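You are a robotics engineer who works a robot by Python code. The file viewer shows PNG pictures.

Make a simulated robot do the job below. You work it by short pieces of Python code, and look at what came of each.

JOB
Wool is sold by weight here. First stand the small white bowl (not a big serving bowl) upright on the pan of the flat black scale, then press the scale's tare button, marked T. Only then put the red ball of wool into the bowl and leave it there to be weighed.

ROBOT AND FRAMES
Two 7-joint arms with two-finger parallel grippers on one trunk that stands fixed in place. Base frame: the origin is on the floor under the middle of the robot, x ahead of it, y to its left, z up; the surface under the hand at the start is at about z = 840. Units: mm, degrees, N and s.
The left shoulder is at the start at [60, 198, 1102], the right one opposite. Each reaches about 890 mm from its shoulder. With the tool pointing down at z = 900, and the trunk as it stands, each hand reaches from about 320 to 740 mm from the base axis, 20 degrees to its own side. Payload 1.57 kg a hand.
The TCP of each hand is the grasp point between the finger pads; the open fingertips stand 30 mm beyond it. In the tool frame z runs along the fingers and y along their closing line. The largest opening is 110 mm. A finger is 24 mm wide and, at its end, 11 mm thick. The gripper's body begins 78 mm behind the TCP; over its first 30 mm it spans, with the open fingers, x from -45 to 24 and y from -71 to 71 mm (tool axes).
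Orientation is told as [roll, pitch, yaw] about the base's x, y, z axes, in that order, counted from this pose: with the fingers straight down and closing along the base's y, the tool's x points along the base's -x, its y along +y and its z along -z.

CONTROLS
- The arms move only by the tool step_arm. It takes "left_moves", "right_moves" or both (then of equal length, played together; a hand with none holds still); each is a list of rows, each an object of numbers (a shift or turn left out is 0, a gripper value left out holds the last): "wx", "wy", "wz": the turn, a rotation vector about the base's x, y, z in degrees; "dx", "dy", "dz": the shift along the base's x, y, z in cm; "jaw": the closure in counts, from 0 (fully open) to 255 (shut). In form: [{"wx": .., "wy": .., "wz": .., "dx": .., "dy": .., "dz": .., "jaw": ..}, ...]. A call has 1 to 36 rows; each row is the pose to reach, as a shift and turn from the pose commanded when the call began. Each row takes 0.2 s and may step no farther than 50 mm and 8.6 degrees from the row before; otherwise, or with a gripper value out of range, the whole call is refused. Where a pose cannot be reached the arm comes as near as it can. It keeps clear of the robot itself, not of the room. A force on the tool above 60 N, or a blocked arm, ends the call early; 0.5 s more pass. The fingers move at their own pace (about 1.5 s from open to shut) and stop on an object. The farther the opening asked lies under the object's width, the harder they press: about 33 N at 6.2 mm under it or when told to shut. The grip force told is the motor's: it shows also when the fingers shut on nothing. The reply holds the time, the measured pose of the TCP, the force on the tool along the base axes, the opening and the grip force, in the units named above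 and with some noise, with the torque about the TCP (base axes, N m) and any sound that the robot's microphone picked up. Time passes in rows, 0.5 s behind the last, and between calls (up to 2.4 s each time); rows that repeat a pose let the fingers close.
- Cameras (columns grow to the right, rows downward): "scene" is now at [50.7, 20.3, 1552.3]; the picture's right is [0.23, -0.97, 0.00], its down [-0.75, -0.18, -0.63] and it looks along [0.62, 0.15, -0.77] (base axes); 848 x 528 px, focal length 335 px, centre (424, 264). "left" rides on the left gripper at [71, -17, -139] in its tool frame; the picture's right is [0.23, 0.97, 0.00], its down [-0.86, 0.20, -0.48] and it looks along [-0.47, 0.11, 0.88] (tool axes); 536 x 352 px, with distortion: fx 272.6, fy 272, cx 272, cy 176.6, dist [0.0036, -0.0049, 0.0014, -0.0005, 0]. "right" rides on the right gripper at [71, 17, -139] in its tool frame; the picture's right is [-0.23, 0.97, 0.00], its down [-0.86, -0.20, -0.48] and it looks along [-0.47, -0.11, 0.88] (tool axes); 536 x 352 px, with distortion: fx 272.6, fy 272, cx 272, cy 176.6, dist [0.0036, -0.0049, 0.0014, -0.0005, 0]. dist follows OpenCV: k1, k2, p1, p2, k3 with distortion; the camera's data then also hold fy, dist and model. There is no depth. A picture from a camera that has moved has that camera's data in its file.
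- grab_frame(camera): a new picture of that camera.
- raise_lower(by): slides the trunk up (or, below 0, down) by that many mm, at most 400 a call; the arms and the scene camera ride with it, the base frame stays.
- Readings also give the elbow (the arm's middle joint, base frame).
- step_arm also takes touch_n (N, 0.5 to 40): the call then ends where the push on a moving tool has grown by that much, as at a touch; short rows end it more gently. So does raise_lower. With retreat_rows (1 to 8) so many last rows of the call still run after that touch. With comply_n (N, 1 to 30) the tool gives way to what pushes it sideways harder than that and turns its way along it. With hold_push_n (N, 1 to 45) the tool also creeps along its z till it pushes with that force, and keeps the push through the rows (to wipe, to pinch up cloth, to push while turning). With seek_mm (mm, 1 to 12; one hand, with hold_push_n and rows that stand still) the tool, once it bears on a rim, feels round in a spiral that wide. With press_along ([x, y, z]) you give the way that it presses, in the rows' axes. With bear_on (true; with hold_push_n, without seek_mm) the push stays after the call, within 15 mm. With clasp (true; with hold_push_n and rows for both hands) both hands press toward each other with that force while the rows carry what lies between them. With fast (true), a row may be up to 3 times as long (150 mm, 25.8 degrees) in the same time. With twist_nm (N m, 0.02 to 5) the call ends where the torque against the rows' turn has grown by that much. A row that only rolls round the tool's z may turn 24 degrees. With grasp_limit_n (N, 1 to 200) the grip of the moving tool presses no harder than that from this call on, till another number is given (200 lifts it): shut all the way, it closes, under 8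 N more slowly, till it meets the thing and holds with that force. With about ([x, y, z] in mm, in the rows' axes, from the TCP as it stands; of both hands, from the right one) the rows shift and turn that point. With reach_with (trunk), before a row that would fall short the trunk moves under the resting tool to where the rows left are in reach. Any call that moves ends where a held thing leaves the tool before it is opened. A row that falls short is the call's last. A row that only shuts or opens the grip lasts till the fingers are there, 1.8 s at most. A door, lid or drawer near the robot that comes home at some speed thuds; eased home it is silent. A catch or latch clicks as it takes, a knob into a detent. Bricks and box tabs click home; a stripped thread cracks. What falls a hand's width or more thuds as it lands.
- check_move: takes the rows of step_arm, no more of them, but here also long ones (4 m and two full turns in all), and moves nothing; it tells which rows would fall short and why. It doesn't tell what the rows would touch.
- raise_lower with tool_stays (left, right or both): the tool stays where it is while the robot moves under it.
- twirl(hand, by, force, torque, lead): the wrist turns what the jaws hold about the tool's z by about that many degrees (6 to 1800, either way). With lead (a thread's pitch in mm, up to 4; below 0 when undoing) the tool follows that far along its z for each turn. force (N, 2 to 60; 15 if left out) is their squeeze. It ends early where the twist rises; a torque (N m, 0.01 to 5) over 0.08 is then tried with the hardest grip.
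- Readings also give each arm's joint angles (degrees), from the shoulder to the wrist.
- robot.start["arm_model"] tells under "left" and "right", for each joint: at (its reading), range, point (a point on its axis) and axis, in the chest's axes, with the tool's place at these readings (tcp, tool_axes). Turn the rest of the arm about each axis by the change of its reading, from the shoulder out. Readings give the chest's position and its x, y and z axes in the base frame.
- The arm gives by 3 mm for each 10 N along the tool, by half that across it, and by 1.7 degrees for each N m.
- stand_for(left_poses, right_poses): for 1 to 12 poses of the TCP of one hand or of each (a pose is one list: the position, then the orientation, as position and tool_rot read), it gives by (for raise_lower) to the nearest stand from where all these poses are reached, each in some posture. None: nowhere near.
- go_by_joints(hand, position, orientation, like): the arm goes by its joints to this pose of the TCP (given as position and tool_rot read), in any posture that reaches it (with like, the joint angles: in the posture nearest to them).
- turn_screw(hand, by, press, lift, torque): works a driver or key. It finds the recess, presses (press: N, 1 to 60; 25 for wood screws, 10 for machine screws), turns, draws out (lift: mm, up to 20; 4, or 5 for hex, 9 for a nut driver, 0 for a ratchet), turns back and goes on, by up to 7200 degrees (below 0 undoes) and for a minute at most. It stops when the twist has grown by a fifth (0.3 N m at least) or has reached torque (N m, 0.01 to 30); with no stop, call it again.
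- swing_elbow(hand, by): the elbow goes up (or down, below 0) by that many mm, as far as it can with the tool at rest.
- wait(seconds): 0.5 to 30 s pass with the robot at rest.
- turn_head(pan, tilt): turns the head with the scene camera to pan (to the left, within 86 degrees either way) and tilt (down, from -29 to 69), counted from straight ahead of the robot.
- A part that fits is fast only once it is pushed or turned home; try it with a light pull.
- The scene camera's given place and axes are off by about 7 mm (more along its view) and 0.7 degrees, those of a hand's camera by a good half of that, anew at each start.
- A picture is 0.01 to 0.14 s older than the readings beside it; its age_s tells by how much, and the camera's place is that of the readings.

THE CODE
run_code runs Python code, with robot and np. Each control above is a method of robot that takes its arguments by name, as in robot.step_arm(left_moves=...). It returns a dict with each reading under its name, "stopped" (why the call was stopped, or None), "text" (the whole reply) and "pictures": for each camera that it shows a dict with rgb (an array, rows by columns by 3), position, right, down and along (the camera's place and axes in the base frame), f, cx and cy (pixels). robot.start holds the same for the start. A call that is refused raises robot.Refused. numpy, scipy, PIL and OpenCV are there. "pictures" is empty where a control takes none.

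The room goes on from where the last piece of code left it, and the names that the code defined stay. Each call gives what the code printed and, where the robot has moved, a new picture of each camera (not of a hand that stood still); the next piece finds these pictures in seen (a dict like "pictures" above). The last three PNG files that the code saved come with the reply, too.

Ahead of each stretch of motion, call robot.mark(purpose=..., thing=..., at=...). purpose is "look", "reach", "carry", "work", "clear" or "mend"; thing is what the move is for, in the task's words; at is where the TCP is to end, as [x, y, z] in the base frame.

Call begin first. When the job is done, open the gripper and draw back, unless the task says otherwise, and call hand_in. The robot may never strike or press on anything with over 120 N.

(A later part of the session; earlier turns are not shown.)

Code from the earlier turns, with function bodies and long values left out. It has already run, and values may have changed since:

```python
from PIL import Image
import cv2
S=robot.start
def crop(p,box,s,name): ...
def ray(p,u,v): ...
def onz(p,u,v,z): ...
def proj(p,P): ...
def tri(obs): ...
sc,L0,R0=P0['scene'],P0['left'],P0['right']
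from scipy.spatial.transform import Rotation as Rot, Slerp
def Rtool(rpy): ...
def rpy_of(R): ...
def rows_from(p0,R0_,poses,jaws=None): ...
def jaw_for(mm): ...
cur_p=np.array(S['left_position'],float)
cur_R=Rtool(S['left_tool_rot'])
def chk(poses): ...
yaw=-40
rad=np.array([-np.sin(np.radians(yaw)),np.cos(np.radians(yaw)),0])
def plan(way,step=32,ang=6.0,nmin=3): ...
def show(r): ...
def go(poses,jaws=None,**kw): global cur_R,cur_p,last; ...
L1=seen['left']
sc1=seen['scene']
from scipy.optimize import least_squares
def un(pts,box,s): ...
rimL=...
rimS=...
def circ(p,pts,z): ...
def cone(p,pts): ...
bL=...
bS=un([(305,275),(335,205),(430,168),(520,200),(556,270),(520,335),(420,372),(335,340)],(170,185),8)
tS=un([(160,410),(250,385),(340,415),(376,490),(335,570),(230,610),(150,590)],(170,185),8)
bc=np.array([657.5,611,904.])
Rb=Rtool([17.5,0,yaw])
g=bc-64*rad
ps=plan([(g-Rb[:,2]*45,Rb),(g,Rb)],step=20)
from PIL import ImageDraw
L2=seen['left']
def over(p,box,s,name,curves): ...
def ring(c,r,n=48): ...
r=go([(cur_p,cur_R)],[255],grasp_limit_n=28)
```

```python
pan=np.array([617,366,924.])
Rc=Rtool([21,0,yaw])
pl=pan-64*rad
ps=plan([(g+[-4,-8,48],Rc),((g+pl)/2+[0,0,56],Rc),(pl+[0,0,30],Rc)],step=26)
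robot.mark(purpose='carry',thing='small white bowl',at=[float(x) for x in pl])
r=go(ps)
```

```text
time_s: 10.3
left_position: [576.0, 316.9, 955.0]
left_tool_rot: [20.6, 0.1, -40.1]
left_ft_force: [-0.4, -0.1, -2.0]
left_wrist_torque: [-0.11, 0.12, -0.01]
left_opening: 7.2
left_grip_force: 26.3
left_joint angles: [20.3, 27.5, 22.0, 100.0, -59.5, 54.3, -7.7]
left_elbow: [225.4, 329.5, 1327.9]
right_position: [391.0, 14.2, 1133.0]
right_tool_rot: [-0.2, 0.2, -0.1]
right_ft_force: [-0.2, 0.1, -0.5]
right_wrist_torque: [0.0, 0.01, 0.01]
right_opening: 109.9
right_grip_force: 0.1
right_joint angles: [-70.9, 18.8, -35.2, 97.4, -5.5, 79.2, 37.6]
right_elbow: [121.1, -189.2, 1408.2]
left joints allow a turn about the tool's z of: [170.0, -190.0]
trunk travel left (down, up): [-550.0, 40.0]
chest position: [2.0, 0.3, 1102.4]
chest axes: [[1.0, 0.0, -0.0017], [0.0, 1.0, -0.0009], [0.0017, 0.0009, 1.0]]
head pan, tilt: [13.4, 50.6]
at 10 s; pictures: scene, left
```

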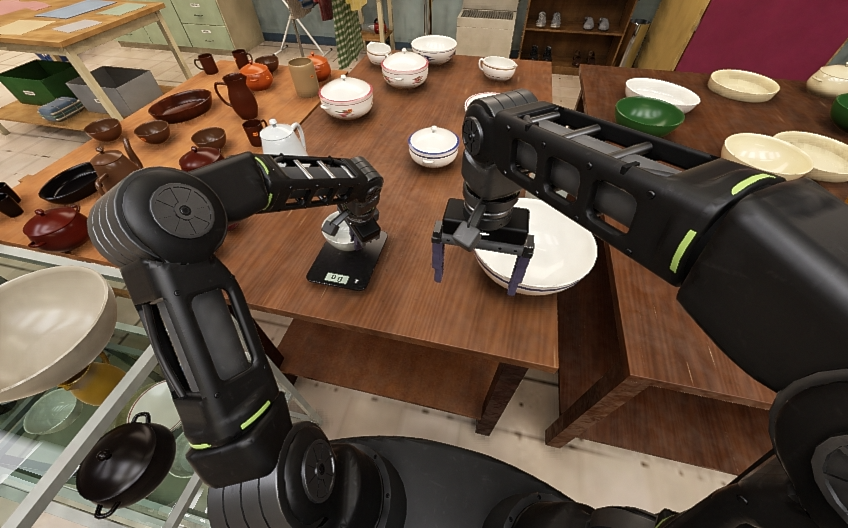

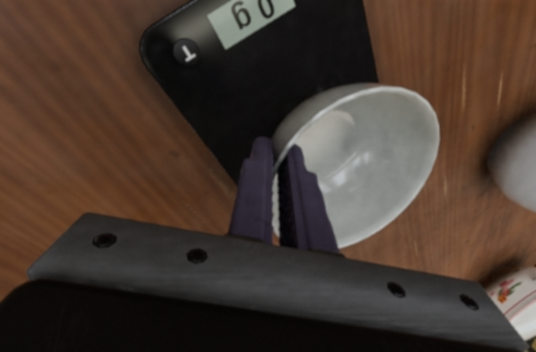

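```python
L3=seen['left']
over(L3,(240,55,470,270),5,'a.png',[(ring(pan+[0,0,31],66.1),'red')])
crop(L3,(125,0,315,100),6,'b.png')
```

```text
at 10 s; pictures: a.png, b.png
```

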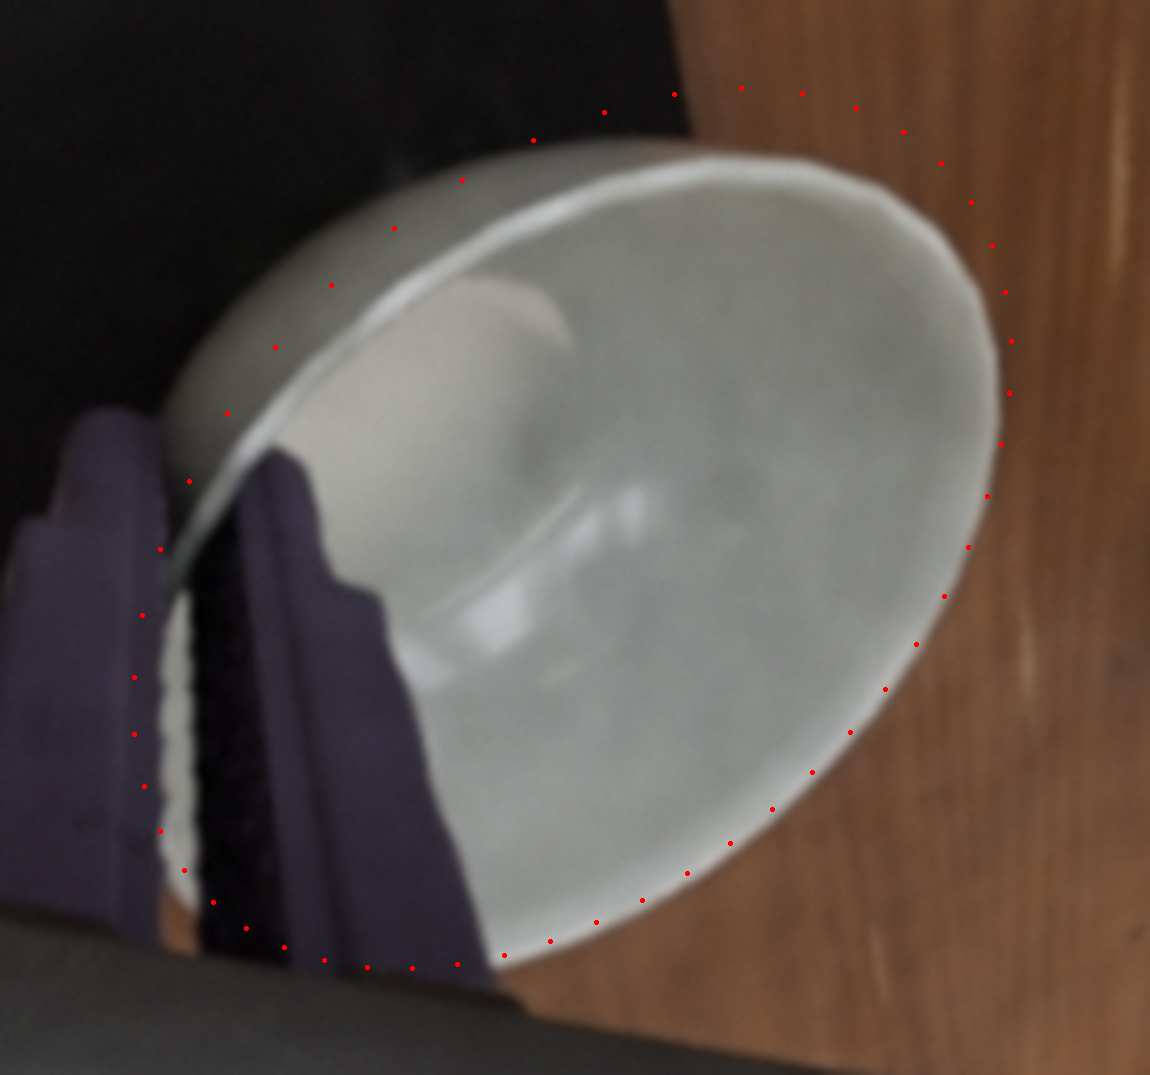

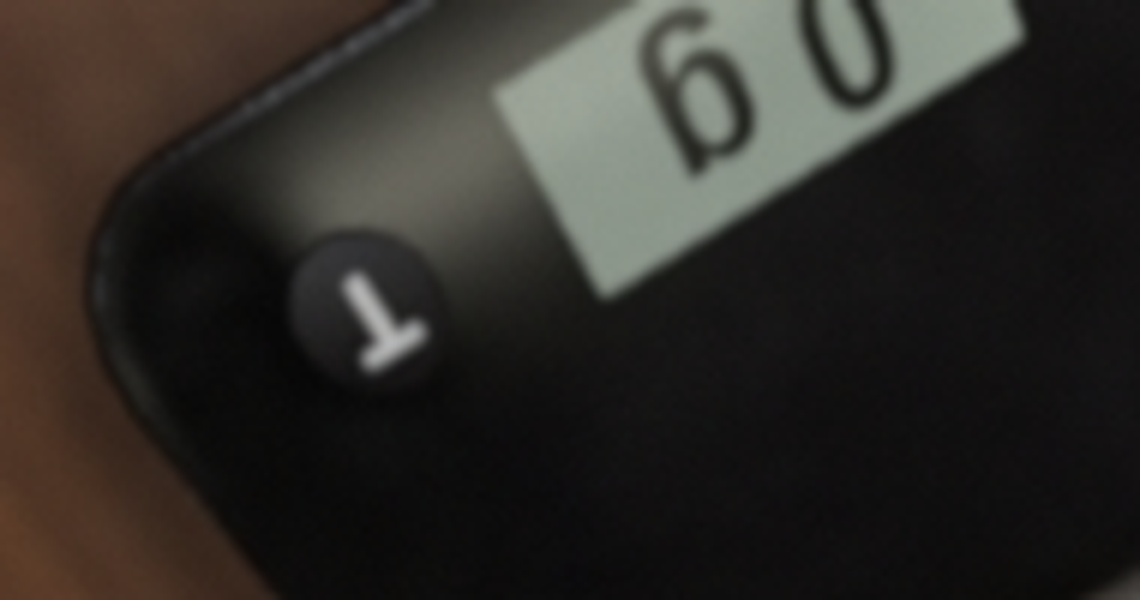

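```python
rim3=un([(180,555),(240,445),(310,362),(400,282),(500,220),(600,180),(710,156),(805,158),(885,187),(943,230),(981,290),(999,355),(1000,430),(985,505),(945,600),(885,692),(812,775),(730,848),(642,905),(550,950),(505,966),(163,860),(160,700)],(240,55),5)
def fitrim(p,pts,c0,rr=66.1):
    rays=[ray(p,u,v) for u,v in pts]
    def res(x):
        n=np.array([x[3],x[4],1]);n/=np.linalg.norm(n);c=x[:3]
        return [np.linalg.norm(o+d*((c-o)@n)/(d@n)-c)-rr for o,d in rays]
    s=least_squares(res,np.r_[c0,0,0]); n=np.array([s.x[3],s.x[4],1]);n/=np.linalg.norm(n)
    return s.x[:3],n,np.std(s.fun)
c3,n3,e=fitrim(L3,rim3,pan+[0,0,30]); print(c3,n3,e,np.degrees(np.arccos(n3[2])), 'radial',np.degrees(n3@rad))
print(fitrim(L1,rimL,bc))
Tpx=un([(372,316)],(125,0),6)[0]
print('T',tri([(L3,*Tpx),(L0,130+269/6-.5,160+236/6-.5),(R0,416+373/6-.5,70+301/6-.5)]), onz(L3,*Tpx,862))
a=un([(1027,38)],(125,0),6)[0]
print('disp far-left',tri([(L0,130+583/6-.5,160+331/6-.5),(L1,55,131),(L3,*a)]))
a=un([(606,302)],(125,0),6)[0]
print('disp far-right',tri([(L0,130+357/6-.5,160+290/6-.5),(R0,416+460/6-.5,70+327/6-.5),(L3,*a)]))
print('edges',onz(L3,172,100,860),onz(L3,235,183,860),onz(L3,363,0,860),onz(L3,378,81,860),onz(L3,197,0,860))
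```

```text
[623.56892631 364.34411586 953.36233662] [ 0.02302495 -0.01649446  0.99959881] 0.6805145576907097 1.6230288504583847 radial 0.12402571890194117
(array([658.73876655, 611.74109913, 904.48985302]), array([-0.00256248, -0.00667513,  0.99997444]), np.float64(0.11064034158456335))
T (array([514.3, 313.4, 860.4]), [1.6, 0.7, 2.1]) [515.47055841 312.73678929 862.        ]
disp far-left (array([527. , 399.1, 862.5]), [1.9, 1.4, 0.6])
disp far-right (array([527.3, 338. , 859.1]), [1.1, 2.0, 0.9])
edges [538.01067949 283.77660913 860.        ] [634.67307774 283.30630159 860.        ] [550.60512442 453.8419511  860.        ] [623.44195318 452.89130598 860.        ] [493.04368044 337.25588195 860.        ]
at 10 s; pictures: none, as the robot has not moved
```

```python
Rfix=Rot.from_rotvec(np.cross(n3,[0,0,1])).as_matrix()
off=Rfix@(np.array(r['left_position'])-c3)
Rd=Rfix@cur_R
tgt=np.array([619,367.5,924.])+off
ps=plan([(tgt+[0,0,10],Rd),(tgt+[0,0,-9],Rd)],step=6)
print(np.array([p for p,_ in ps]).round(1))
robot.mark(purpose='carry',thing='small white bowl',at=[float(x) for x in tgt])
r=go(ps,touch_n=2.5)
```

```text
[[575.2 317.4 952.2]
 [574.  318.3 948.6]
 [572.5 319.3 943.4]
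 [571.5 320.  938.2]
 [571.4 320.1 932.9]
 [571.4 320.1 927.5]
 [571.4 320.1 922.1]
 [571.4 320.1 918.3]
 [571.4 320.1 916.3]]
time_s: 12.6
left_position: [572.1, 320.5, 922.1]
left_tool_rot: [20.9, -1.4, -40.3]
left_ft_force: [0.2, 1.0, -1.8]
left_wrist_torque: [-0.1, 0.1, 0.0]
left_opening: 7.3
left_grip_force: 26.4
left_joint angles: [22.8, 28.9, 22.0, 103.5, -64.1, 49.2, -3.3]
left_elbow: [227.6, 340.3, 1318.3]
right_position: [391.1, 14.1, 1133.0]
right_tool_rot: [-0.2, 0.2, -0.1]
right_ft_force: [0.6, 0.1, 0.2]
right_wrist_torque: [-0.03, 0.0, 0.01]
right_opening: 109.9
right_grip_force: 0.1
right_joint angles: [-70.9, 18.8, -35.2, 97.2, -5.5, 79.3, 37.6]
right_elbow: [120.0, -190.2, 1402.4]
left joints allow a turn about the tool's z of: [170.0, -180.0]
trunk travel left (down, up): [-550.0, 40.0]
chest position: [1.9, 0.3, 1101.7]
chest axes: [[1.0, 0.0, -0.0017], [0.0, 1.0, -0.0008], [0.0017, 0.0008, 1.0]]
head pan, tilt: [13.4, 50.6]
stopped in row 9 (left hand): the force on the tool changed by as much as was asked; the commanded pose now lies on the row's line, as far along as the tool got
at 13 s; pictures: scene, left
```

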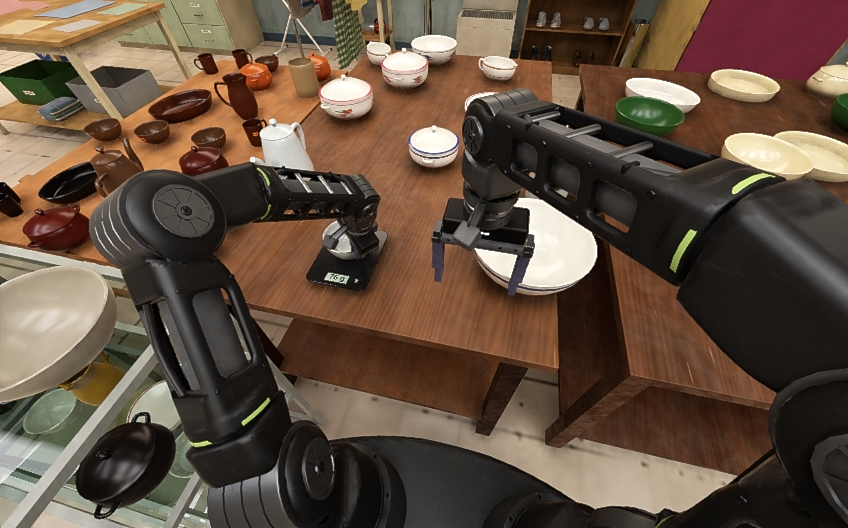

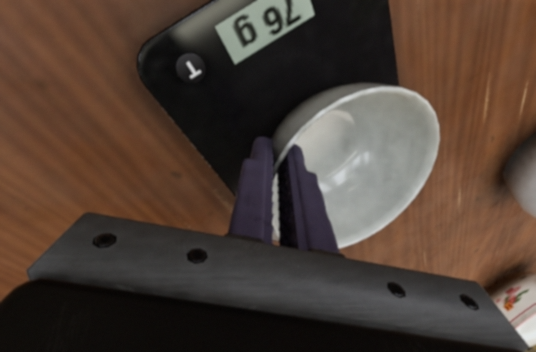

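```python
L4=seen['left']
up=cur_p-cur_R[:,2]*48
robot.mark(purpose='clear',thing='small white bowl',at=[float(x) for x in up])
r=go([(cur_p,cur_R)],[jaw_for(30)])
assert r['left_opening']>24
Rt=Rtool([0,0,-25])
aboveT=np.array([514.5,313,915.])
ps=plan([(up,cur_R),([528,310,962],Rtool([8,0,-31])),(aboveT,Rt)],step=18,ang=5)
jw=[None]*len(ps)
k=next(i for i,(p,_) in enumerate(ps) if p[0]<548); jw[k]=255
print(np.array([p for p,_ in ps]).round(),k)
robot.mark(purpose='reach',thing='tare button T',at=[float(x) for x in aboveT])
r=go(ps,jw)
```

```text
time_s: 13.4
left_position: [572.3, 320.5, 922.3]
left_tool_rot: [21.2, -1.7, -40.3]
left_ft_force: [0.4, -0.1, 0.3]
left_mean force: [0.05, 0.21, -0.2]
left_wrist_torque: [0.01, 0.0, 0.0]
left_opening: 30.1
left_grip_force: 0.1
left_joint angles: [22.7, 28.7, 21.8, 103.8, -64.5, 48.7, -2.8]
left_elbow: [227.6, 337.7, 1321.1]
right_position: [390.9, 14.1, 1133.0]
right_tool_rot: [-0.2, 0.2, -0.1]
right_ft_force: [0.0, 0.1, 0.1]
right_mean force: [-0.12, -0.06, -0.11]
right_wrist_torque: [-0.02, -0.01, -0.01]
right_opening: 109.9
right_grip_force: 0.0
right_joint angles: [-70.9, 18.8, -35.2, 97.3, -5.5, 79.3, 37.6]
right_elbow: [120.0, -190.2, 1402.4]
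left joints allow a turn about the tool's z of: [170.0, -180.0]
trunk travel left (down, up): [-550.0, 40.0]
chest position: [1.8, 0.2, 1101.8]
chest axes: [[1.0, 0.0, -0.0016], [0.0, 1.0, -0.0008], [0.0016, 0.0008, 1.0]]
head pan, tilt: [13.4, 50.6]
[[571. 318. 930.]
 [569. 314. 946.]
 [565. 309. 962.]
 [559. 308. 967.]
 [550. 308. 966.]
 [538. 309. 965.]
 [529. 310. 962.]
 [523. 311. 955.]
 [518. 312. 938.]
 [515. 313. 923.]
 [514. 313. 915.]] 5
time_s: 16.1
left_position: [513.0, 312.9, 917.4]
left_tool_rot: [0.3, -0.2, -24.7]
left_ft_force: [-0.2, 0.1, 0.1]
left_wrist_torque: [0.01, -0.01, -0.01]
left_opening: 0.1
left_grip_force: 1.7
left_joint angles: [30.3, 27.5, 24.3, 100.5, -37.9, 56.8, -11.6]
left_elbow: [215.7, 356.9, 1316.6]
right_position: [390.8, 14.2, 1133.1]
right_tool_rot: [-0.2, 0.2, -0.1]
right_ft_force: [-0.2, 1.0, -0.2]
right_wrist_torque: [0.02, 0.02, 0.02]
right_opening: 109.9
right_grip_force: 0.1
right_joint angles: [-70.9, 18.8, -35.2, 97.3, -5.5, 79.3, 37.6]
right_elbow: [120.0, -190.2, 1402.4]
left joints allow a turn about the tool's z of: [170.0, -240.0]
trunk travel left (down, up): [-550.0, 40.0]
chest position: [1.7, 0.4, 1101.8]
chest axes: [[1.0, 0.0, -0.0015], [0.0, 1.0, -0.0009], [0.0015, 0.0009, 1.0]]
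head pan, tilt: [13.4, 50.6]
at 16 s; pictures: scene, left
```

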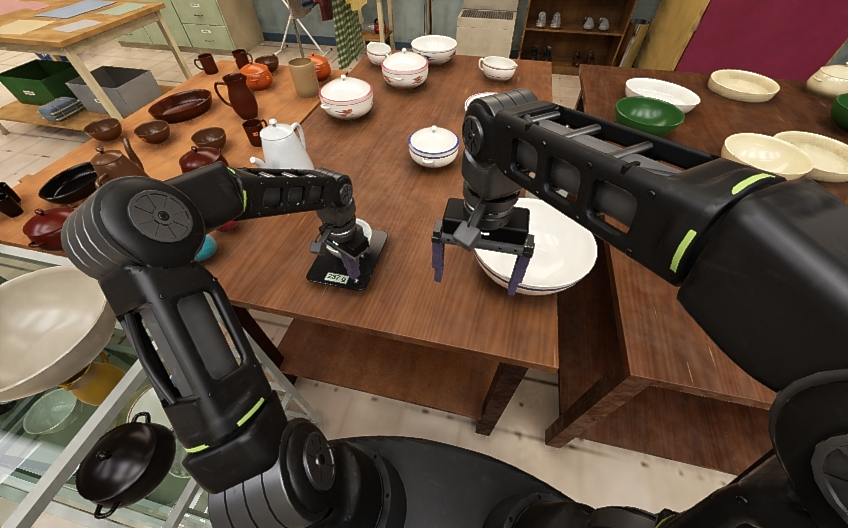

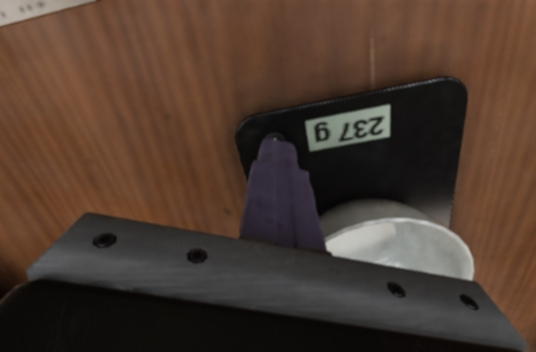

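```python
L5=seen['left']
pm=np.array(r['left_position']);Rm=Rtool(r['left_tool_rot'])
tip=[pm+Rm@np.array([x,y,30]) for x in (12,) for y in (-11,0,11)]
over(L5,(220,85,400,195),6,'a.png',[(ring([514.3,313.2,861],10.5,20),'red'),(tip,'lime'),([[527,399,860],[527.3,338,860]],'blue')])
print(tri([(L3,*Tpx),(L4,191,69),(L0,130+269/6-.5,160+236/6-.5)]))
```

```text
(array([515.9, 312.6, 859.1]), [0.1, 0.8, 0.6])
at 16 s; pictures: a.png
```

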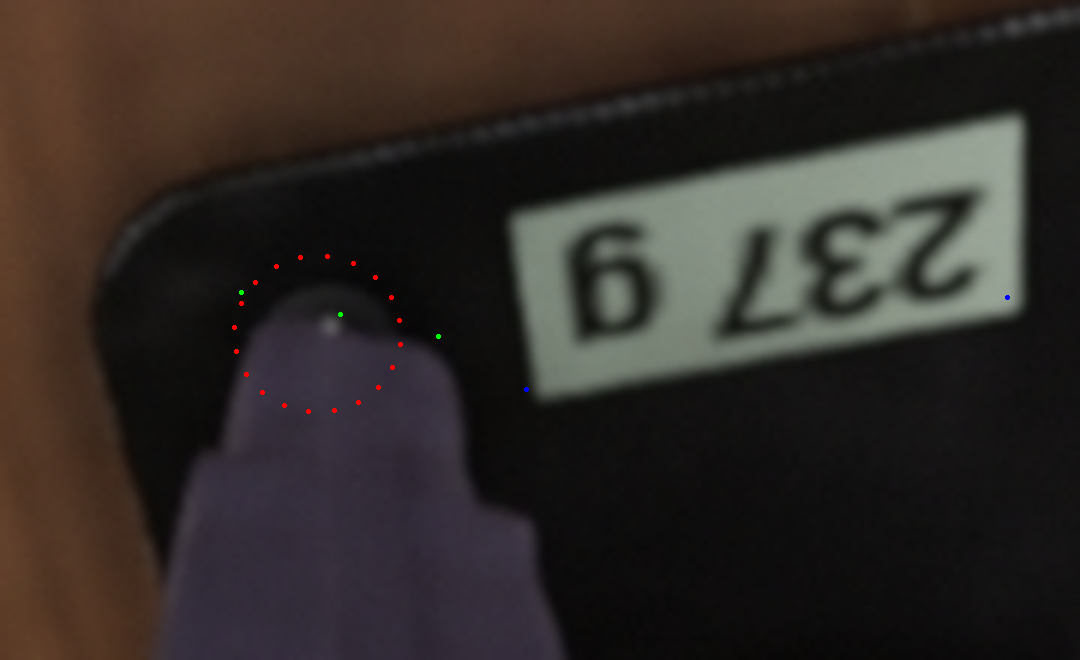

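```python
cur_p=np.array([513.2,313,917.]); 
Tt=np.array([515.5,313.3])
zs=[912,907,902,898,895,893,891,889,887,885,883.5,882]
ps=[(np.r_[cur_p[:2]+(Tt-cur_p[:2])*min(1,(i+1)/3),z],cur_R) for i,z in enumerate(zs)]
ps+=[(np.r_[Tt,z],cur_R) for z in (892,908,922)]
robot.mark(purpose='work',thing='tare button T',at=[515.5,313.3,888.])
r=go(ps,touch_n=5,retreat_rows=3)
```

```text
time_s: 19.7
left_position: [515.9, 311.9, 928.8]
left_tool_rot: [0.3, -0.2, -24.7]
left_ft_force: [-0.7, 0.3, -0.6]
left_wrist_torque: [-0.03, -0.01, 0.03]
left_opening: 0.1
left_grip_force: 1.9
left_joint angles: [29.5, 26.8, 24.1, 99.3, -36.7, 58.3, -12.3]
left_elbow: [215.4, 354.2, 1322.4]
right_position: [390.9, 14.2, 1133.1]
right_tool_rot: [-0.2, 0.2, -0.1]
right_ft_force: [0.3, 0.3, -0.2]
right_wrist_torque: [-0.01, 0.03, -0.03]
right_opening: 109.9
right_grip_force: 0.1
right_joint angles: [-70.9, 18.9, -35.2, 97.2, -5.5, 79.3, 37.6]
right_elbow: [120.0, -190.2, 1402.4]
left joints allow a turn about the tool's z of: [170.0, -240.0]
a touch in row 10; it went on from row 13
trunk travel left (down, up): [-550.0, 40.0]
chest position: [1.7, 0.4, 1101.8]
chest axes: [[1.0, 0.0, -0.0015], [0.0, 1.0, -0.0009], [0.0015, 0.0009, 1.0]]
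head pan, tilt: [13.4, 50.6]
heard: click
at 20 s; pictures: scene, left
```

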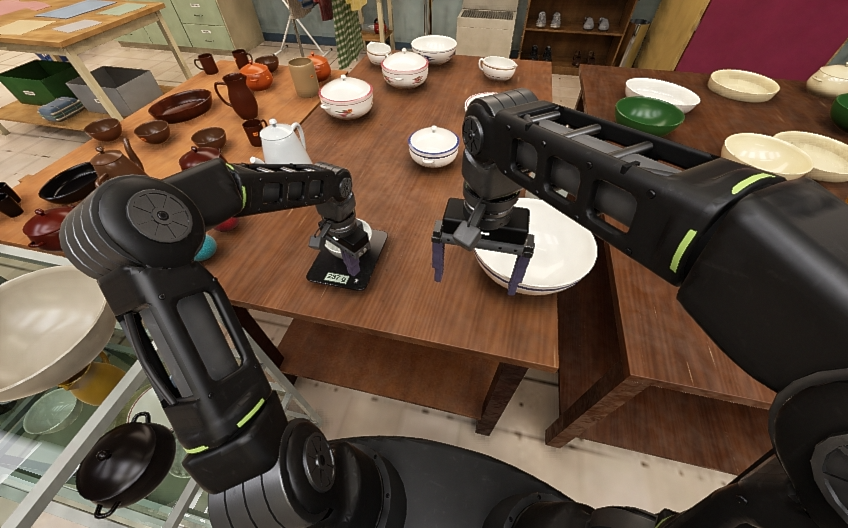

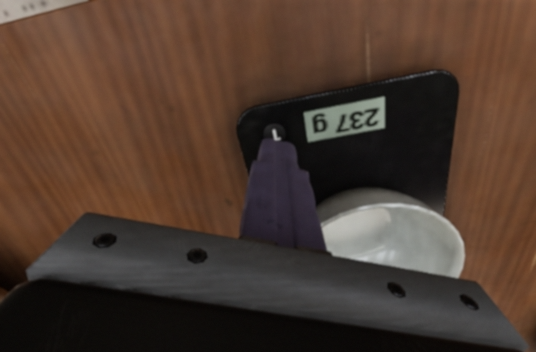

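```python
cur_p=np.array(r['left_position'],float)
w=robot.wait(seconds=1.0); show(w)
f=robot.grab_frame(camera='left'); L6=f['pictures']['left']
crop(L6,(220,60,480,290),4,'a.png')
```

```text
{'stopped': None, 'time_s': 20.7, 'left_position': [516.0, 311.6, 928.6], 'left_tool_rot': [0.2, -0.2, -24.7], 'left_ft_force': [-0.6, 0.0, 0.8], 'left_wrist_torque': [-0.04, 0.01, 0.0], 'left_opening': 0.1, 'left_grip_force': 1.5, 'left_joint angles': [29.5, 26.9, 24.1, 99.3, -36.8, 58.4, -12.3], 'left_elbow': [215.4, 354.2, 1322.4]}
at 21 s; pictures: scene, a.png
```

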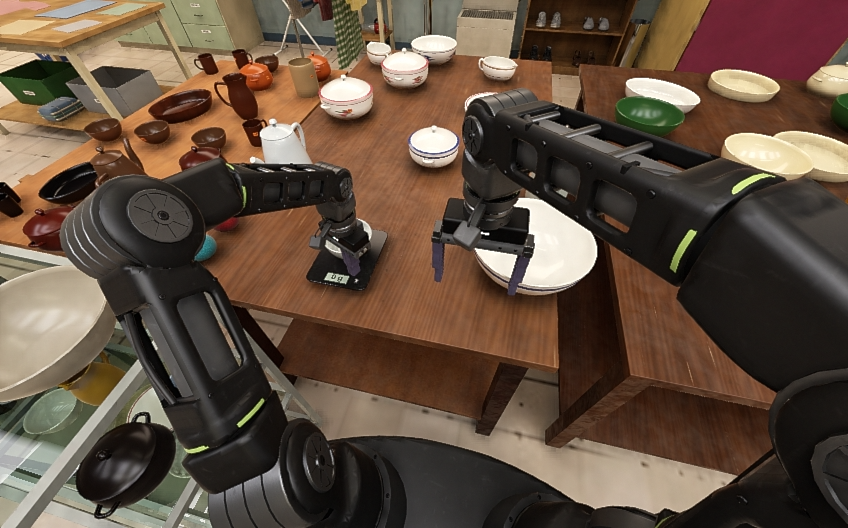

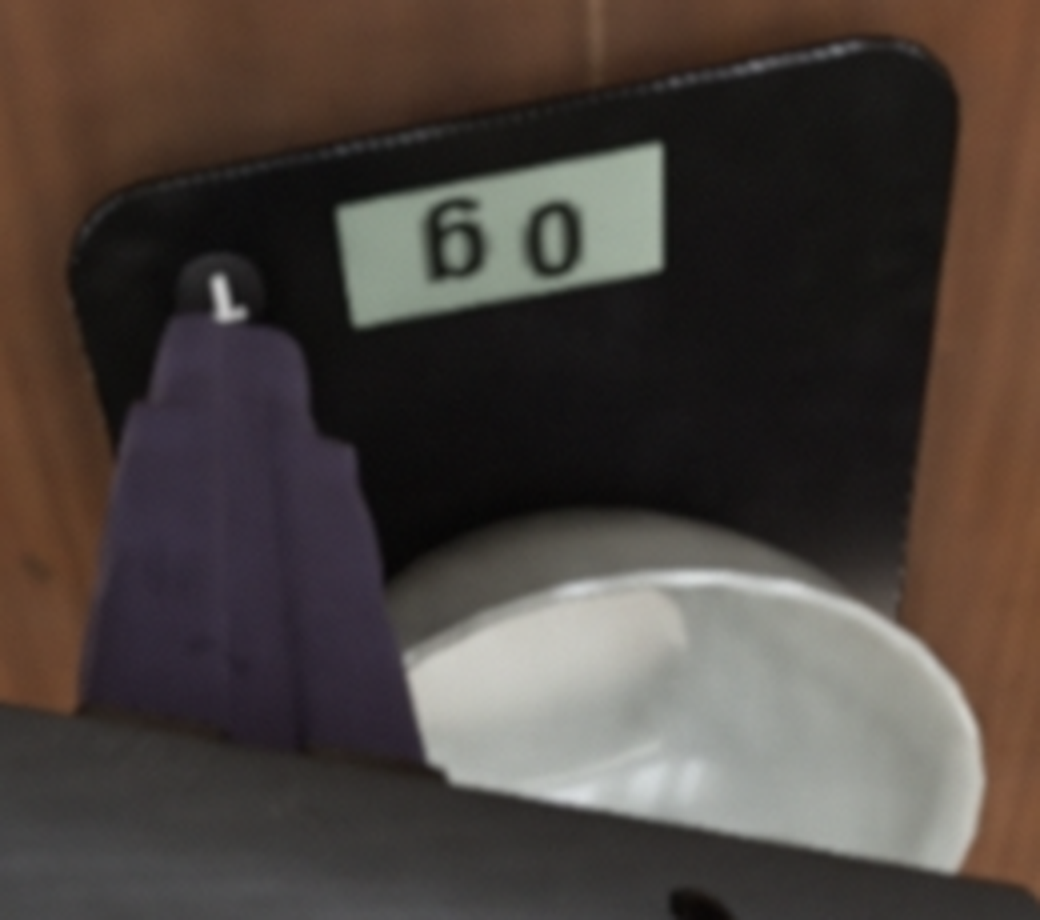

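```python
def fitsph(obs,c0,r0=None,z=None):
    rays=[ray(p,u,v) for p,pts in obs for u,v in pts]
    def res(x):
        c=x[:3]; e=[np.linalg.norm(np.cross(c-o,d))-x[3] for o,d in rays]
        if r0: e.append(10*(x[3]-r0))
        if z: e.append(10*(x[2]-z))
        return e
    s=least_squares(res,np.r_[c0,39]); return s.x.round(1),np.std(s.fun).round(2)
tL=un([(528,710),(560,714),(585,735),(599,768),(594,802)],(268,0),3)
print('teal',fitsph([(L0,tL)],[523,773,878],39,878))
print('red',fitsph([(L1,bL)],[640,779,878],None,878))
red=np.array([640.5,779,878.]); teal=np.array([522,773,878.])
def boxd(q,lo,hi): return np.linalg.norm(np.maximum(0,np.maximum(np.array(lo)-q,q-np.array(hi))))
def clear(R,op=96,dep=19):
    p=red-R[:,2]*dep; h=op/2
    boxes=[((-12,h,0),(12,h+11,30)),((-12,-h-11,0),(12,-h,30)),((-12,h,-78),(12,h+16,5)),((-12,-h-16,-78),(12,-h,5)),((-45,-71,-140),(24,71,-78)),((45,-45,-175),(100,12,-120))]
    dt=min(boxd(R.T@(teal-(p-R[:,2]*b)),lo,hi)-39 for lo,hi in boxes for b in (0,20,40,60))
    zt=min((p+R@np.array([x,y,z]))[2] for lo,hi in boxes for x in (lo[0],hi[0]) for y in (lo[1],hi[1]) for z in (lo[2],hi[2]))-840
    return round(dt),round(zt),round(np.linalg.norm(p-243*R[:,2]-[60,198,1102]))
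def Rball(t,ph,ro): return Rtool([0,-t,ph])@Rot.from_euler('z',ro,degrees=True).as_matrix()
for t in (45,48,52):
  for ph in (45,55,65):
    print(t,ph,[(ro,clear(Rball(t,ph,ro))) for ro in (0,8,15)])
m=S['arm_model']['left']['point']; print(np.linalg.norm(np.subtract(m[3],m[1])),np.linalg.norm(np.subtract(m[5],m[3])))
```

```text
teal (array([518.5, 779.3, 878. ,  39. ]), np.float64(1.52))
red (array([640.7, 779. , 878. ,  38.7]), np.float64(0.7))
45 45 [(0, (13, 22, 637)), (8, (21, 16, 637)), (15, (28, 11, 637))]
45 55 [(0, (10, 22, 641)), (8, (17, 16, 641)), (15, (24, 11, 641))]
45 65 [(0, (10, 22, 651)), (8, (15, 16, 651)), (15, (21, 11, 651))]
48 45 [(0, (9, 22, 628)), (8, (16, 16, 628)), (15, (23, 11, 628))]
48 55 [(0, (8, 22, 632)), (8, (15, 16, 632)), (15, (22, 11, 632))]
48 65 [(0, (9, 22, 644)), (8, (13, 16, 644)), (15, (19, 11, 644))]
52 45 [(0, (3, 22, 618)), (8, (10, 15, 618)), (15, (17, 10, 618))]
52 55 [(0, (5, 22, 622)), (8, (12, 15, 622)), (15, (19, 10, 622))]
52 65 [(0, (7, 22, 634)), (8, (12, 15, 634)), (15, (17, 10, 634))]
310.0532373641662 336.93837715523
at 21 s; pictures: none, as the robot has not moved
```

```python
Rw=Rball(47,45,8)
gw=red-Rw[:,2]*19
prew=gw-Rw[:,2]*85
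sl=Slerp([0,1],Rot.from_matrix([cur_R,Rw]))
ps=plan([([514,350,985],sl(0.17).as_matrix()),([540,580,1000],sl(0.72).as_matrix()),(prew,Rw)],step=32,ang=6.5)
chk(ps+[(gw,Rw)])
jw=[None,None]+list(np.linspace(255,jaw_for(97),10)[1:]); jw+=[None]*(len(ps)-len(jw))
c=robot.check_move(left_moves=rows_from(cur_p,cur_R,ps+[(gw,Rw)]))
assert 'every row is in reach' in c['text']
robot.mark(purpose='reach',thing='red ball of wool',at=[float(x) for x in gw])
r=go(ps,jw)
L7=r['pictures'].get('left')
```

```text
every row is in reach
time_s: 24.5
left_position: [587.4, 725.6, 946.5]
left_tool_rot: [8.6, -46.4, 33.3]
left_ft_force: [1.4, 0.7, 0.9]
left_wrist_torque: [0.0, 0.01, -0.02]
left_opening: 97.1
left_grip_force: 0.0
left_joint angles: [40.8, 37.8, -3.1, 70.8, -43.9, 13.2, 26.1]
left_elbow: [220.2, 411.0, 1259.6]
right_position: [390.8, 14.3, 1133.1]
right_tool_rot: [-0.2, 0.2, -0.1]
right_ft_force: [0.8, 0.0, 0.2]
right_wrist_torque: [0.02, 0.0, 0.0]
right_opening: 109.9
right_grip_force: 0.0
right_joint angles: [-70.9, 18.7, -35.3, 97.4, -5.5, 79.2, 37.6]
right_elbow: [120.4, -191.2, 1408.1]
left joints allow a turn about the tool's z of: [210.0, -230.0]
trunk travel left (down, up): [-550.0, 40.0]
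chest position: [1.8, 1.0, 1101.8]
chest axes: [[1.0, 0.0, -0.0015], [0.0, 1.0, -0.0015], [0.0015, 0.0015, 1.0]]
head pan, tilt: [13.4, 50.6]
at 24 s; pictures: scene, left
```

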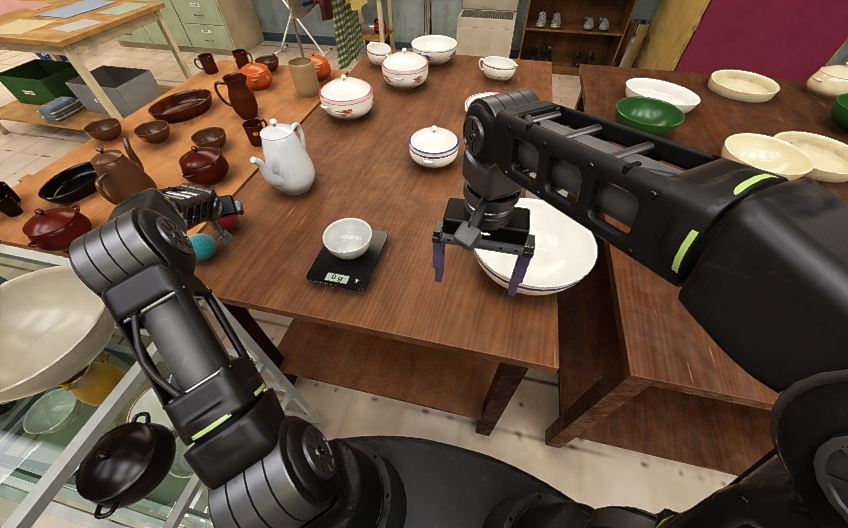

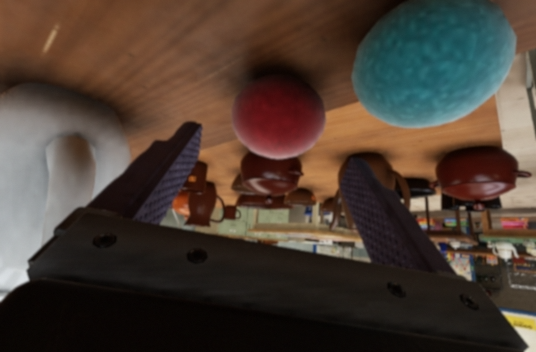

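```python
L7=seen['left']; sc7=seen['scene']
def sil(p,c,r,n=36):
    o=np.array(p['position']);a=c-o;D=np.linalg.norm(a);a=a/D;u=np.cross(a,[0,0,1]);u/=np.linalg.norm(u);v=np.cross(a,u)
    t=np.linspace(0,2*np.pi,n,endpoint=False);rr=r*np.sqrt(1-(r/D)**2)
    return c-a*r*r/D+rr*(np.outer(np.cos(t),u)+np.outer(np.sin(t),v))
over(L7,(215,0,536,180),4,'a.png',[(sil(L7,red,38.7),'yellow'),(sil(L7,teal,39),'red')])
crop(sc7,(295,205,400,300),9,'b.png')
print('spout',tri([(sc,252.5,160.5),(L1,526,236)]))
```

```text
spout (array([ 692.6,  640.6, 1047. ]), [4.1, 4.1])
at 24 s; pictures: a.png, b.png
```

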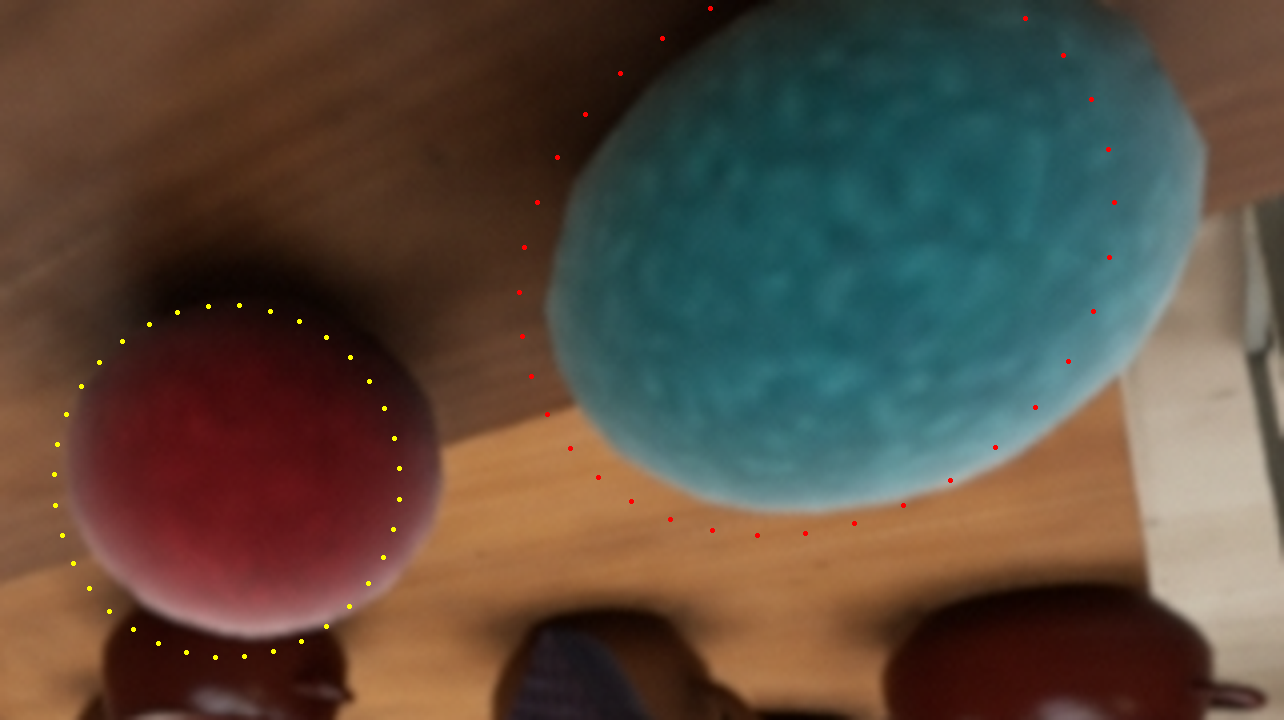

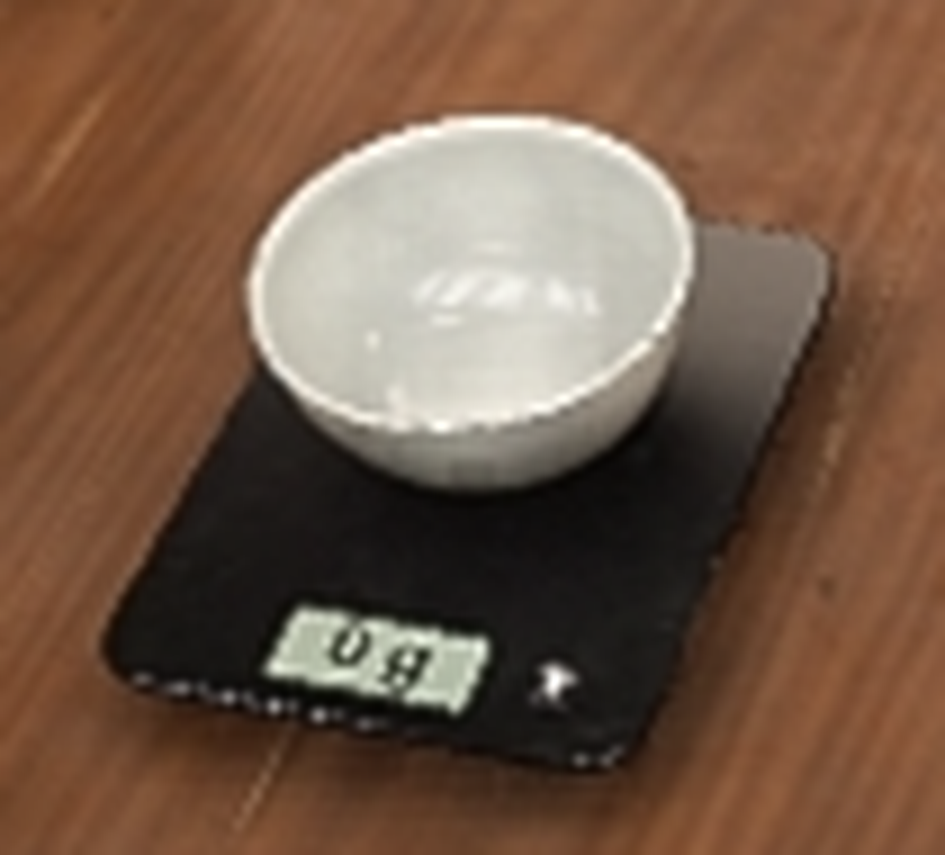

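```python
b7=un([(68,460),(80,530),(120,585),(180,622),(255,637),(330,620),(395,575),(432,520),(442,465),(425,400),(380,345),(105,370)],(215,0),4)
t7=un([(547,305),(570,190),(650,85),(770,5),(1140,25),(1207,150),(1185,270),(1125,370),(1010,455),(900,500),(800,513),(700,493),(610,440),(560,375)],(215,0),4)
def fitell(obs,c0):
    rays=[ray(p,u,v) for p,pts in obs for u,v in pts]
    def res(x):
        k=np.array([1,1,x[3]/x[4]]);e=[]
        for o,d in rays:
            dd=d*k;dd/=np.linalg.norm(dd);e.append(np.linalg.norm(np.cross((x[:3]-o)*k,dd))-x[3])
        return e
    s=least_squares(res,np.r_[c0,41,37]); return s.x.round(1),np.std(s.fun).round(2)
er,_=fitell([(L1,bL),(L7,b7)],red); print(er,_)
print(fitell([(L0,tL),(L7,t7)],teal))
print('in tool',Rtool(r['left_tool_rot']).T@(er[:3]-np.array(r['left_position'])))
rim6=un([(408,655),(480,612),(570,583),(690,568),(790,578),(870,612),(935,662),(972,720),(985,785),(970,850)],(220,60),4)
for z in (918,921,924): print(z,circ(L6,rim6,z))
print(fitrim(L4,rim3,pan))
```

```text
[644.2 791.2 869.2  44.1  36.8] 0.54
(array([515.4, 772.9, 881.1,  41. ,  32.6]), np.float64(1.13))
in tool [ -1.59768185   6.36620246 116.02503557]
918 (array([622.8, 370. ]), np.float64(67.6), np.float64(0.38))
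921 (array([619.1, 369.1]), np.float64(66.3), np.float64(0.38))
924 (array([615.5, 368.2]), np.float64(64.9), np.float64(0.37))
(array([618.16091387, 367.36695495, 920.58110819]), array([ 6.78711115e-04, -5.81355281e-03,  9.99982871e-01]), np.float64(0.6804937702449925))
at 24 s; pictures: none, as the robot has not moved
```

```python
def ortho(p,x0,x1,y0,y1,z):
    X,Y=np.meshgrid(np.arange(x0,x1,1.),np.arange(y0,y1,1.),indexing='ij')
    uv=proj(p,np.c_[X.ravel(),Y.ravel(),np.full(X.size,float(z))]).reshape(*X.shape,2).astype(np.float32)
    g_=cv2.remap(np.asarray(p['rgb']).astype(np.float32).mean(2),uv[...,0],uv[...,1],cv2.INTER_LINEAR)
    return cv2.GaussianBlur(g_,(0,0),1.5)-cv2.GaussianBlur(g_,(0,0),7)
def ncc(a,b): return float((a*b).sum()/np.sqrt((a*a).sum()*(b*b).sum()))
print([(z,round(ncc(ortho(L5,445,478,330,450,z),ortho(L0,445,478,330,450,z)),2)) for z in range(828,853,2)])
print([(z,round(ncc(ortho(L1,560,620,600,700,z),ortho(L7,560,620,600,700,z)),2)) for z in range(828,853,2)])
print([(z,round(ncc(ortho(L1,560,660,475,540,z),ortho(L4,560,660,475,540,z)),2)) for z in range(828,853,2)])
# correct the scene camera from known points
rimS7=un([(247,295),(275,215),(360,148),(490,114),(610,132),(680,195),(697,260),(665,335),(570,402),(440,433),(330,412),(268,360)],(295,205),9)
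def adj(p,x):
    Rr=Rot.from_rotvec(x[3:6],degrees=True).as_matrix(); q=dict(p); q['position']=np.array(p['position'])+x[:3]
    for k in ('right','down','along'): q[k]=Rr@np.array(p[k])
    return q
def res(x):
    a,b=adj(sc,x),adj(sc7,x); e=list(x[:3]/5)+list(x[3:]/0.5)
    e+=[(np.linalg.norm(onz(a,u,v,904.7)[:2]-[658.5,611.7])-66.3)/3 for u,v in rimS]
    e+=[(np.linalg.norm(onz(b,u,v,921)[:2]-[619,368.5])-66.3)/3 for u,v in rimS7]
    e+=list((onz(a,180+882/5-.5,160+605/5-.5,860)[:2]-[515.8,313])/2)
    return e
s=least_squares(res,np.zeros(6)); xs=s.x; print(xs.round(2),np.std(s.fun))
o,a,h,_=cone(adj(sc1,xs),bS)
for z in (870,875,880): t=(z-o[2])/a[2]; print(z,(o+a*t).round(1),round(t*np.sin(h),1))
print(fitell([(L1,bL),(L7,b7),(adj(sc1,xs),bS)],red))
print(fitell([(L0,tL),(L7,t7),(adj(sc1,xs),tS)],teal))
```

```text
[(828, 0.05), (830, 0.09), (832, 0.13), (834, 0.18), (836, 0.24), (838, 0.28), (840, 0.32), (842, 0.34), (844, 0.34), (846, 0.34), (848, 0.33), (850, 0.32), (852, 0.29)]
[(828, -0.01), (830, -0.02), (832, -0.02), (834, -0.02), (836, -0.01), (838, 0.0), (840, 0.01), (842, 0.01), (844, 0.01), (846, 0.01), (848, 0.01), (850, 0.01), (852, 0.03)]
[(828, 0.02), (830, -0.01), (832, -0.04), (834, -0.07), (836, -0.09), (838, -0.07), (840, -0.01), (842, 0.04), (844, 0.04), (846, 0.0), (848, -0.04), (850, -0.04), (852, -0.0)]
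[-3.07 -4.17  4.55  0.77 -0.25 -0.36] 0.5764584134169857
870 [646.8 790.1 870. ] 39.7
875 [642.5 784.5 875. ] 39.4
880 [638.1 778.8 880. ] 39.2
(array([643.4, 788.7, 871.4,  43.1,  35.7]), np.float64(1.41))
(array([516.3, 771.9, 882.4,  41.6,  32.2]), np.float64(1.81))
at 24 s; pictures: none, as the robot has not moved
```

```python
red=np.array([642,786.5,875.]); teal=np.array([517,774,875.])
Rw=Rball(47.5,45,7); print(clear(Rw,104,22))
gw=red-Rw[:,2]*22+[0,0,1]
ps=plan([(gw,Rw)],step=20)
c=robot.check_move(left_moves=rows_from(cur_p,cur_R,ps)); assert 'every row is in reach' in c['text'],c['text']
robot.mark(purpose='reach',thing='red ball of wool',at=[float(x) for x in gw])
r=go(ps,[jaw_for(104)]+[None]*(len(ps)-1))
if not r['stopped'] and np.linalg.norm(r['left_ft_force'])<3 and np.linalg.norm(np.array(r['left_position'])-gw)<4:
    r=go([(cur_p,cur_R)],[255],grasp_limit_n=10)
```

```text
(19, 15, 634)
time_s: 26.2
left_position: [630.4, 777.7, 888.3]
left_tool_rot: [7.9, -47.0, 34.5]
left_ft_force: [0.1, 0.1, 0.3]
left_wrist_torque: [-0.01, -0.01, 0.03]
left_opening: 104.0
left_grip_force: 0.0
left_joint angles: [48.1, 60.9, 10.1, 37.1, -38.7, 22.7, 10.5]
left_elbow: [256.5, 432.9, 1141.6]
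right_position: [390.9, 14.4, 1133.1]
right_tool_rot: [-0.2, 0.2, -0.1]
right_ft_force: [-0.9, 0.3, 0.4]
right_wrist_torque: [0.0, -0.01, 0.04]
right_opening: 109.9
right_grip_force: 0.0
right_joint angles: [-70.9, 18.7, -35.3, 97.4, -5.5, 79.2, 37.6]
right_elbow: [120.4, -191.2, 1408.1]
left joints allow a turn about the tool's z of: [190.0, -190.0]
trunk travel left (down, up): [-550.0, 40.0]
chest position: [1.9, 1.2, 1101.8]
chest axes: [[1.0, 0.0, -0.0016], [0.0, 1.0, -0.0017], [0.0016, 0.0017, 1.0]]
head pan, tilt: [13.4, 50.6]
time_s: 28.7
left_position: [630.5, 777.8, 888.6]
left_tool_rot: [7.2, -47.1, 35.4]
left_ft_force: [-0.8, -0.5, 1.2]
left_mean force: [-0.02, -0.2, 0.32]
left_wrist_torque: [0.01, 0.06, 0.02]
left_opening: 76.8
left_grip_force: 5.4
left_joint angles: [48.0, 61.0, 9.9, 36.9, -38.6, 22.7, 11.1]
left_elbow: [256.1, 435.4, 1140.3]
right_position: [390.9, 14.2, 1133.0]
right_tool_rot: [-0.2, 0.2, -0.1]
right_ft_force: [-0.7, -0.2, 0.2]
right_mean force: [0.06, 0.05, 0.07]
right_wrist_torque: [0.0, -0.02, 0.02]
right_opening: 109.9
right_grip_force: 0.0
right_joint angles: [-70.9, 18.7, -35.3, 97.3, -5.5, 79.2, 37.6]
right_elbow: [120.4, -191.2, 1408.1]
left joints allow a turn about the tool's z of: [190.0, -190.0]
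trunk travel left (down, up): [-550.0, 40.0]
chest position: [1.7, 1.0, 1101.9]
chest axes: [[1.0, 0.0, -0.0015], [0.0, 1.0, -0.0014], [0.0015, 0.0014, 1.0]]
head pan, tilt: [13.4, 50.6]
at 29 s; pictures: scene, left
```

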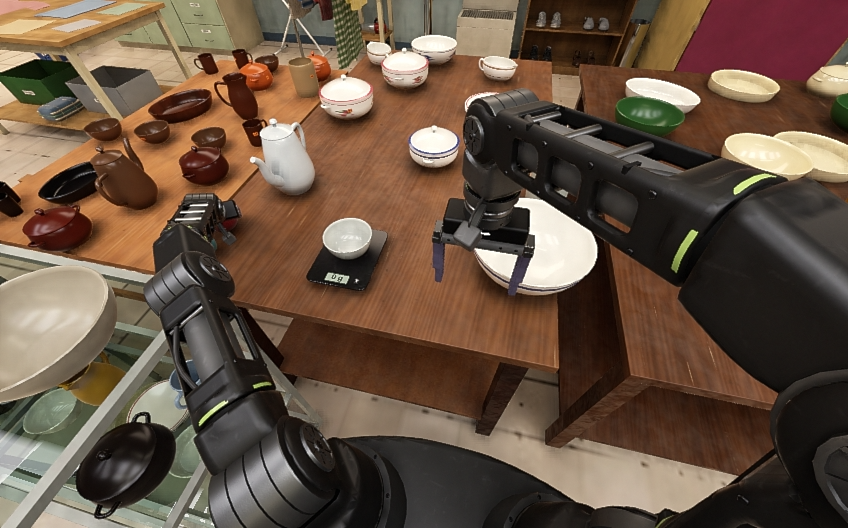

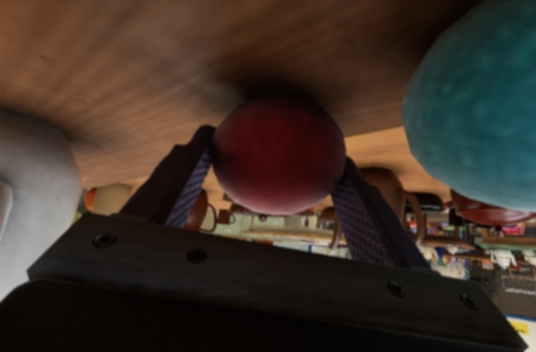

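```python
L8=seen['left']
f=robot.grab_frame(camera='left'); print(f.get('left_opening'),f.get('left_grip_force'))
Rv=Rtool([0,-3,25])
sl=Slerp([0,1],Rot.from_matrix([cur_R,Rv]))
bowl=np.array([619,368.5,921.])
ov=np.array([618,368,1003.])
ps=plan([([619,762,950],sl(0.04).as_matrix()),([608,570,1012],sl(0.5).as_matrix()),(ov,Rv)],step=28)
c=robot.check_move(left_moves=rows_from(cur_p,cur_R,ps+[(ov-[0,0,80],Rv)])); assert 'every row is in reach' in c['text'],c['text']
assert (f.get('left_opening') or 70)>55
robot.mark(purpose='carry',thing='red ball of wool',at=[618.,368.,930.])
r=go(ps)
```

```text
None None
time_s: 33.2
left_position: [617.6, 369.0, 1003.2]
left_tool_rot: [-0.2, -3.1, 25.3]
left_ft_force: [0.1, -0.3, -0.9]
left_wrist_torque: [0.03, 0.05, 0.0]
left_opening: 56.5
left_grip_force: 8.4
left_joint angles: [21.2, 38.9, 18.2, 63.0, -33.2, 75.8, 24.6]
left_elbow: [266.6, 336.8, 1286.4]
right_position: [391.0, 14.3, 1133.0]
right_tool_rot: [-0.2, 0.2, -0.1]
right_ft_force: [0.0, 0.7, 0.7]
right_wrist_torque: [0.02, 0.03, -0.03]
right_opening: 109.9
right_grip_force: 0.2
right_joint angles: [-71.0, 18.8, -35.2, 97.3, -5.5, 79.3, 37.7]
right_elbow: [120.4, -191.2, 1408.1]
left joints allow a turn about the tool's z of: [200.0, -160.0]
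trunk travel left (down, up): [-550.0, 40.0]
chest position: [2.1, 0.5, 1101.9]
chest axes: [[1.0, 0.0, -0.0019], [0.0, 1.0, -0.001], [0.0019, 0.001, 1.0]]
head pan, tilt: [13.4, 50.6]
at 33 s; pictures: scene, left
```

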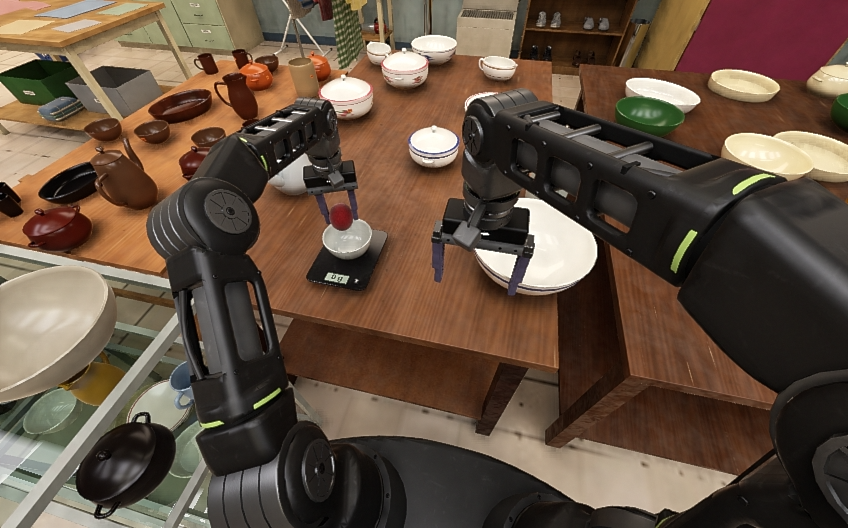

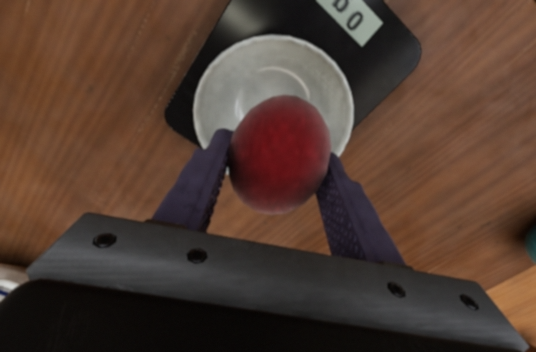

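```python
L9=seen['left']
pm=np.array(r['left_position']);Rm=Rtool(r['left_tool_rot'])
over(L9,(170,15,390,230),5,'a.png',[(ring(bowl,66.2),'red'),(sil(L9,pm+Rm[:,2]*20,38),'yellow')])
```

```text
at 33 s; pictures: a.png
```

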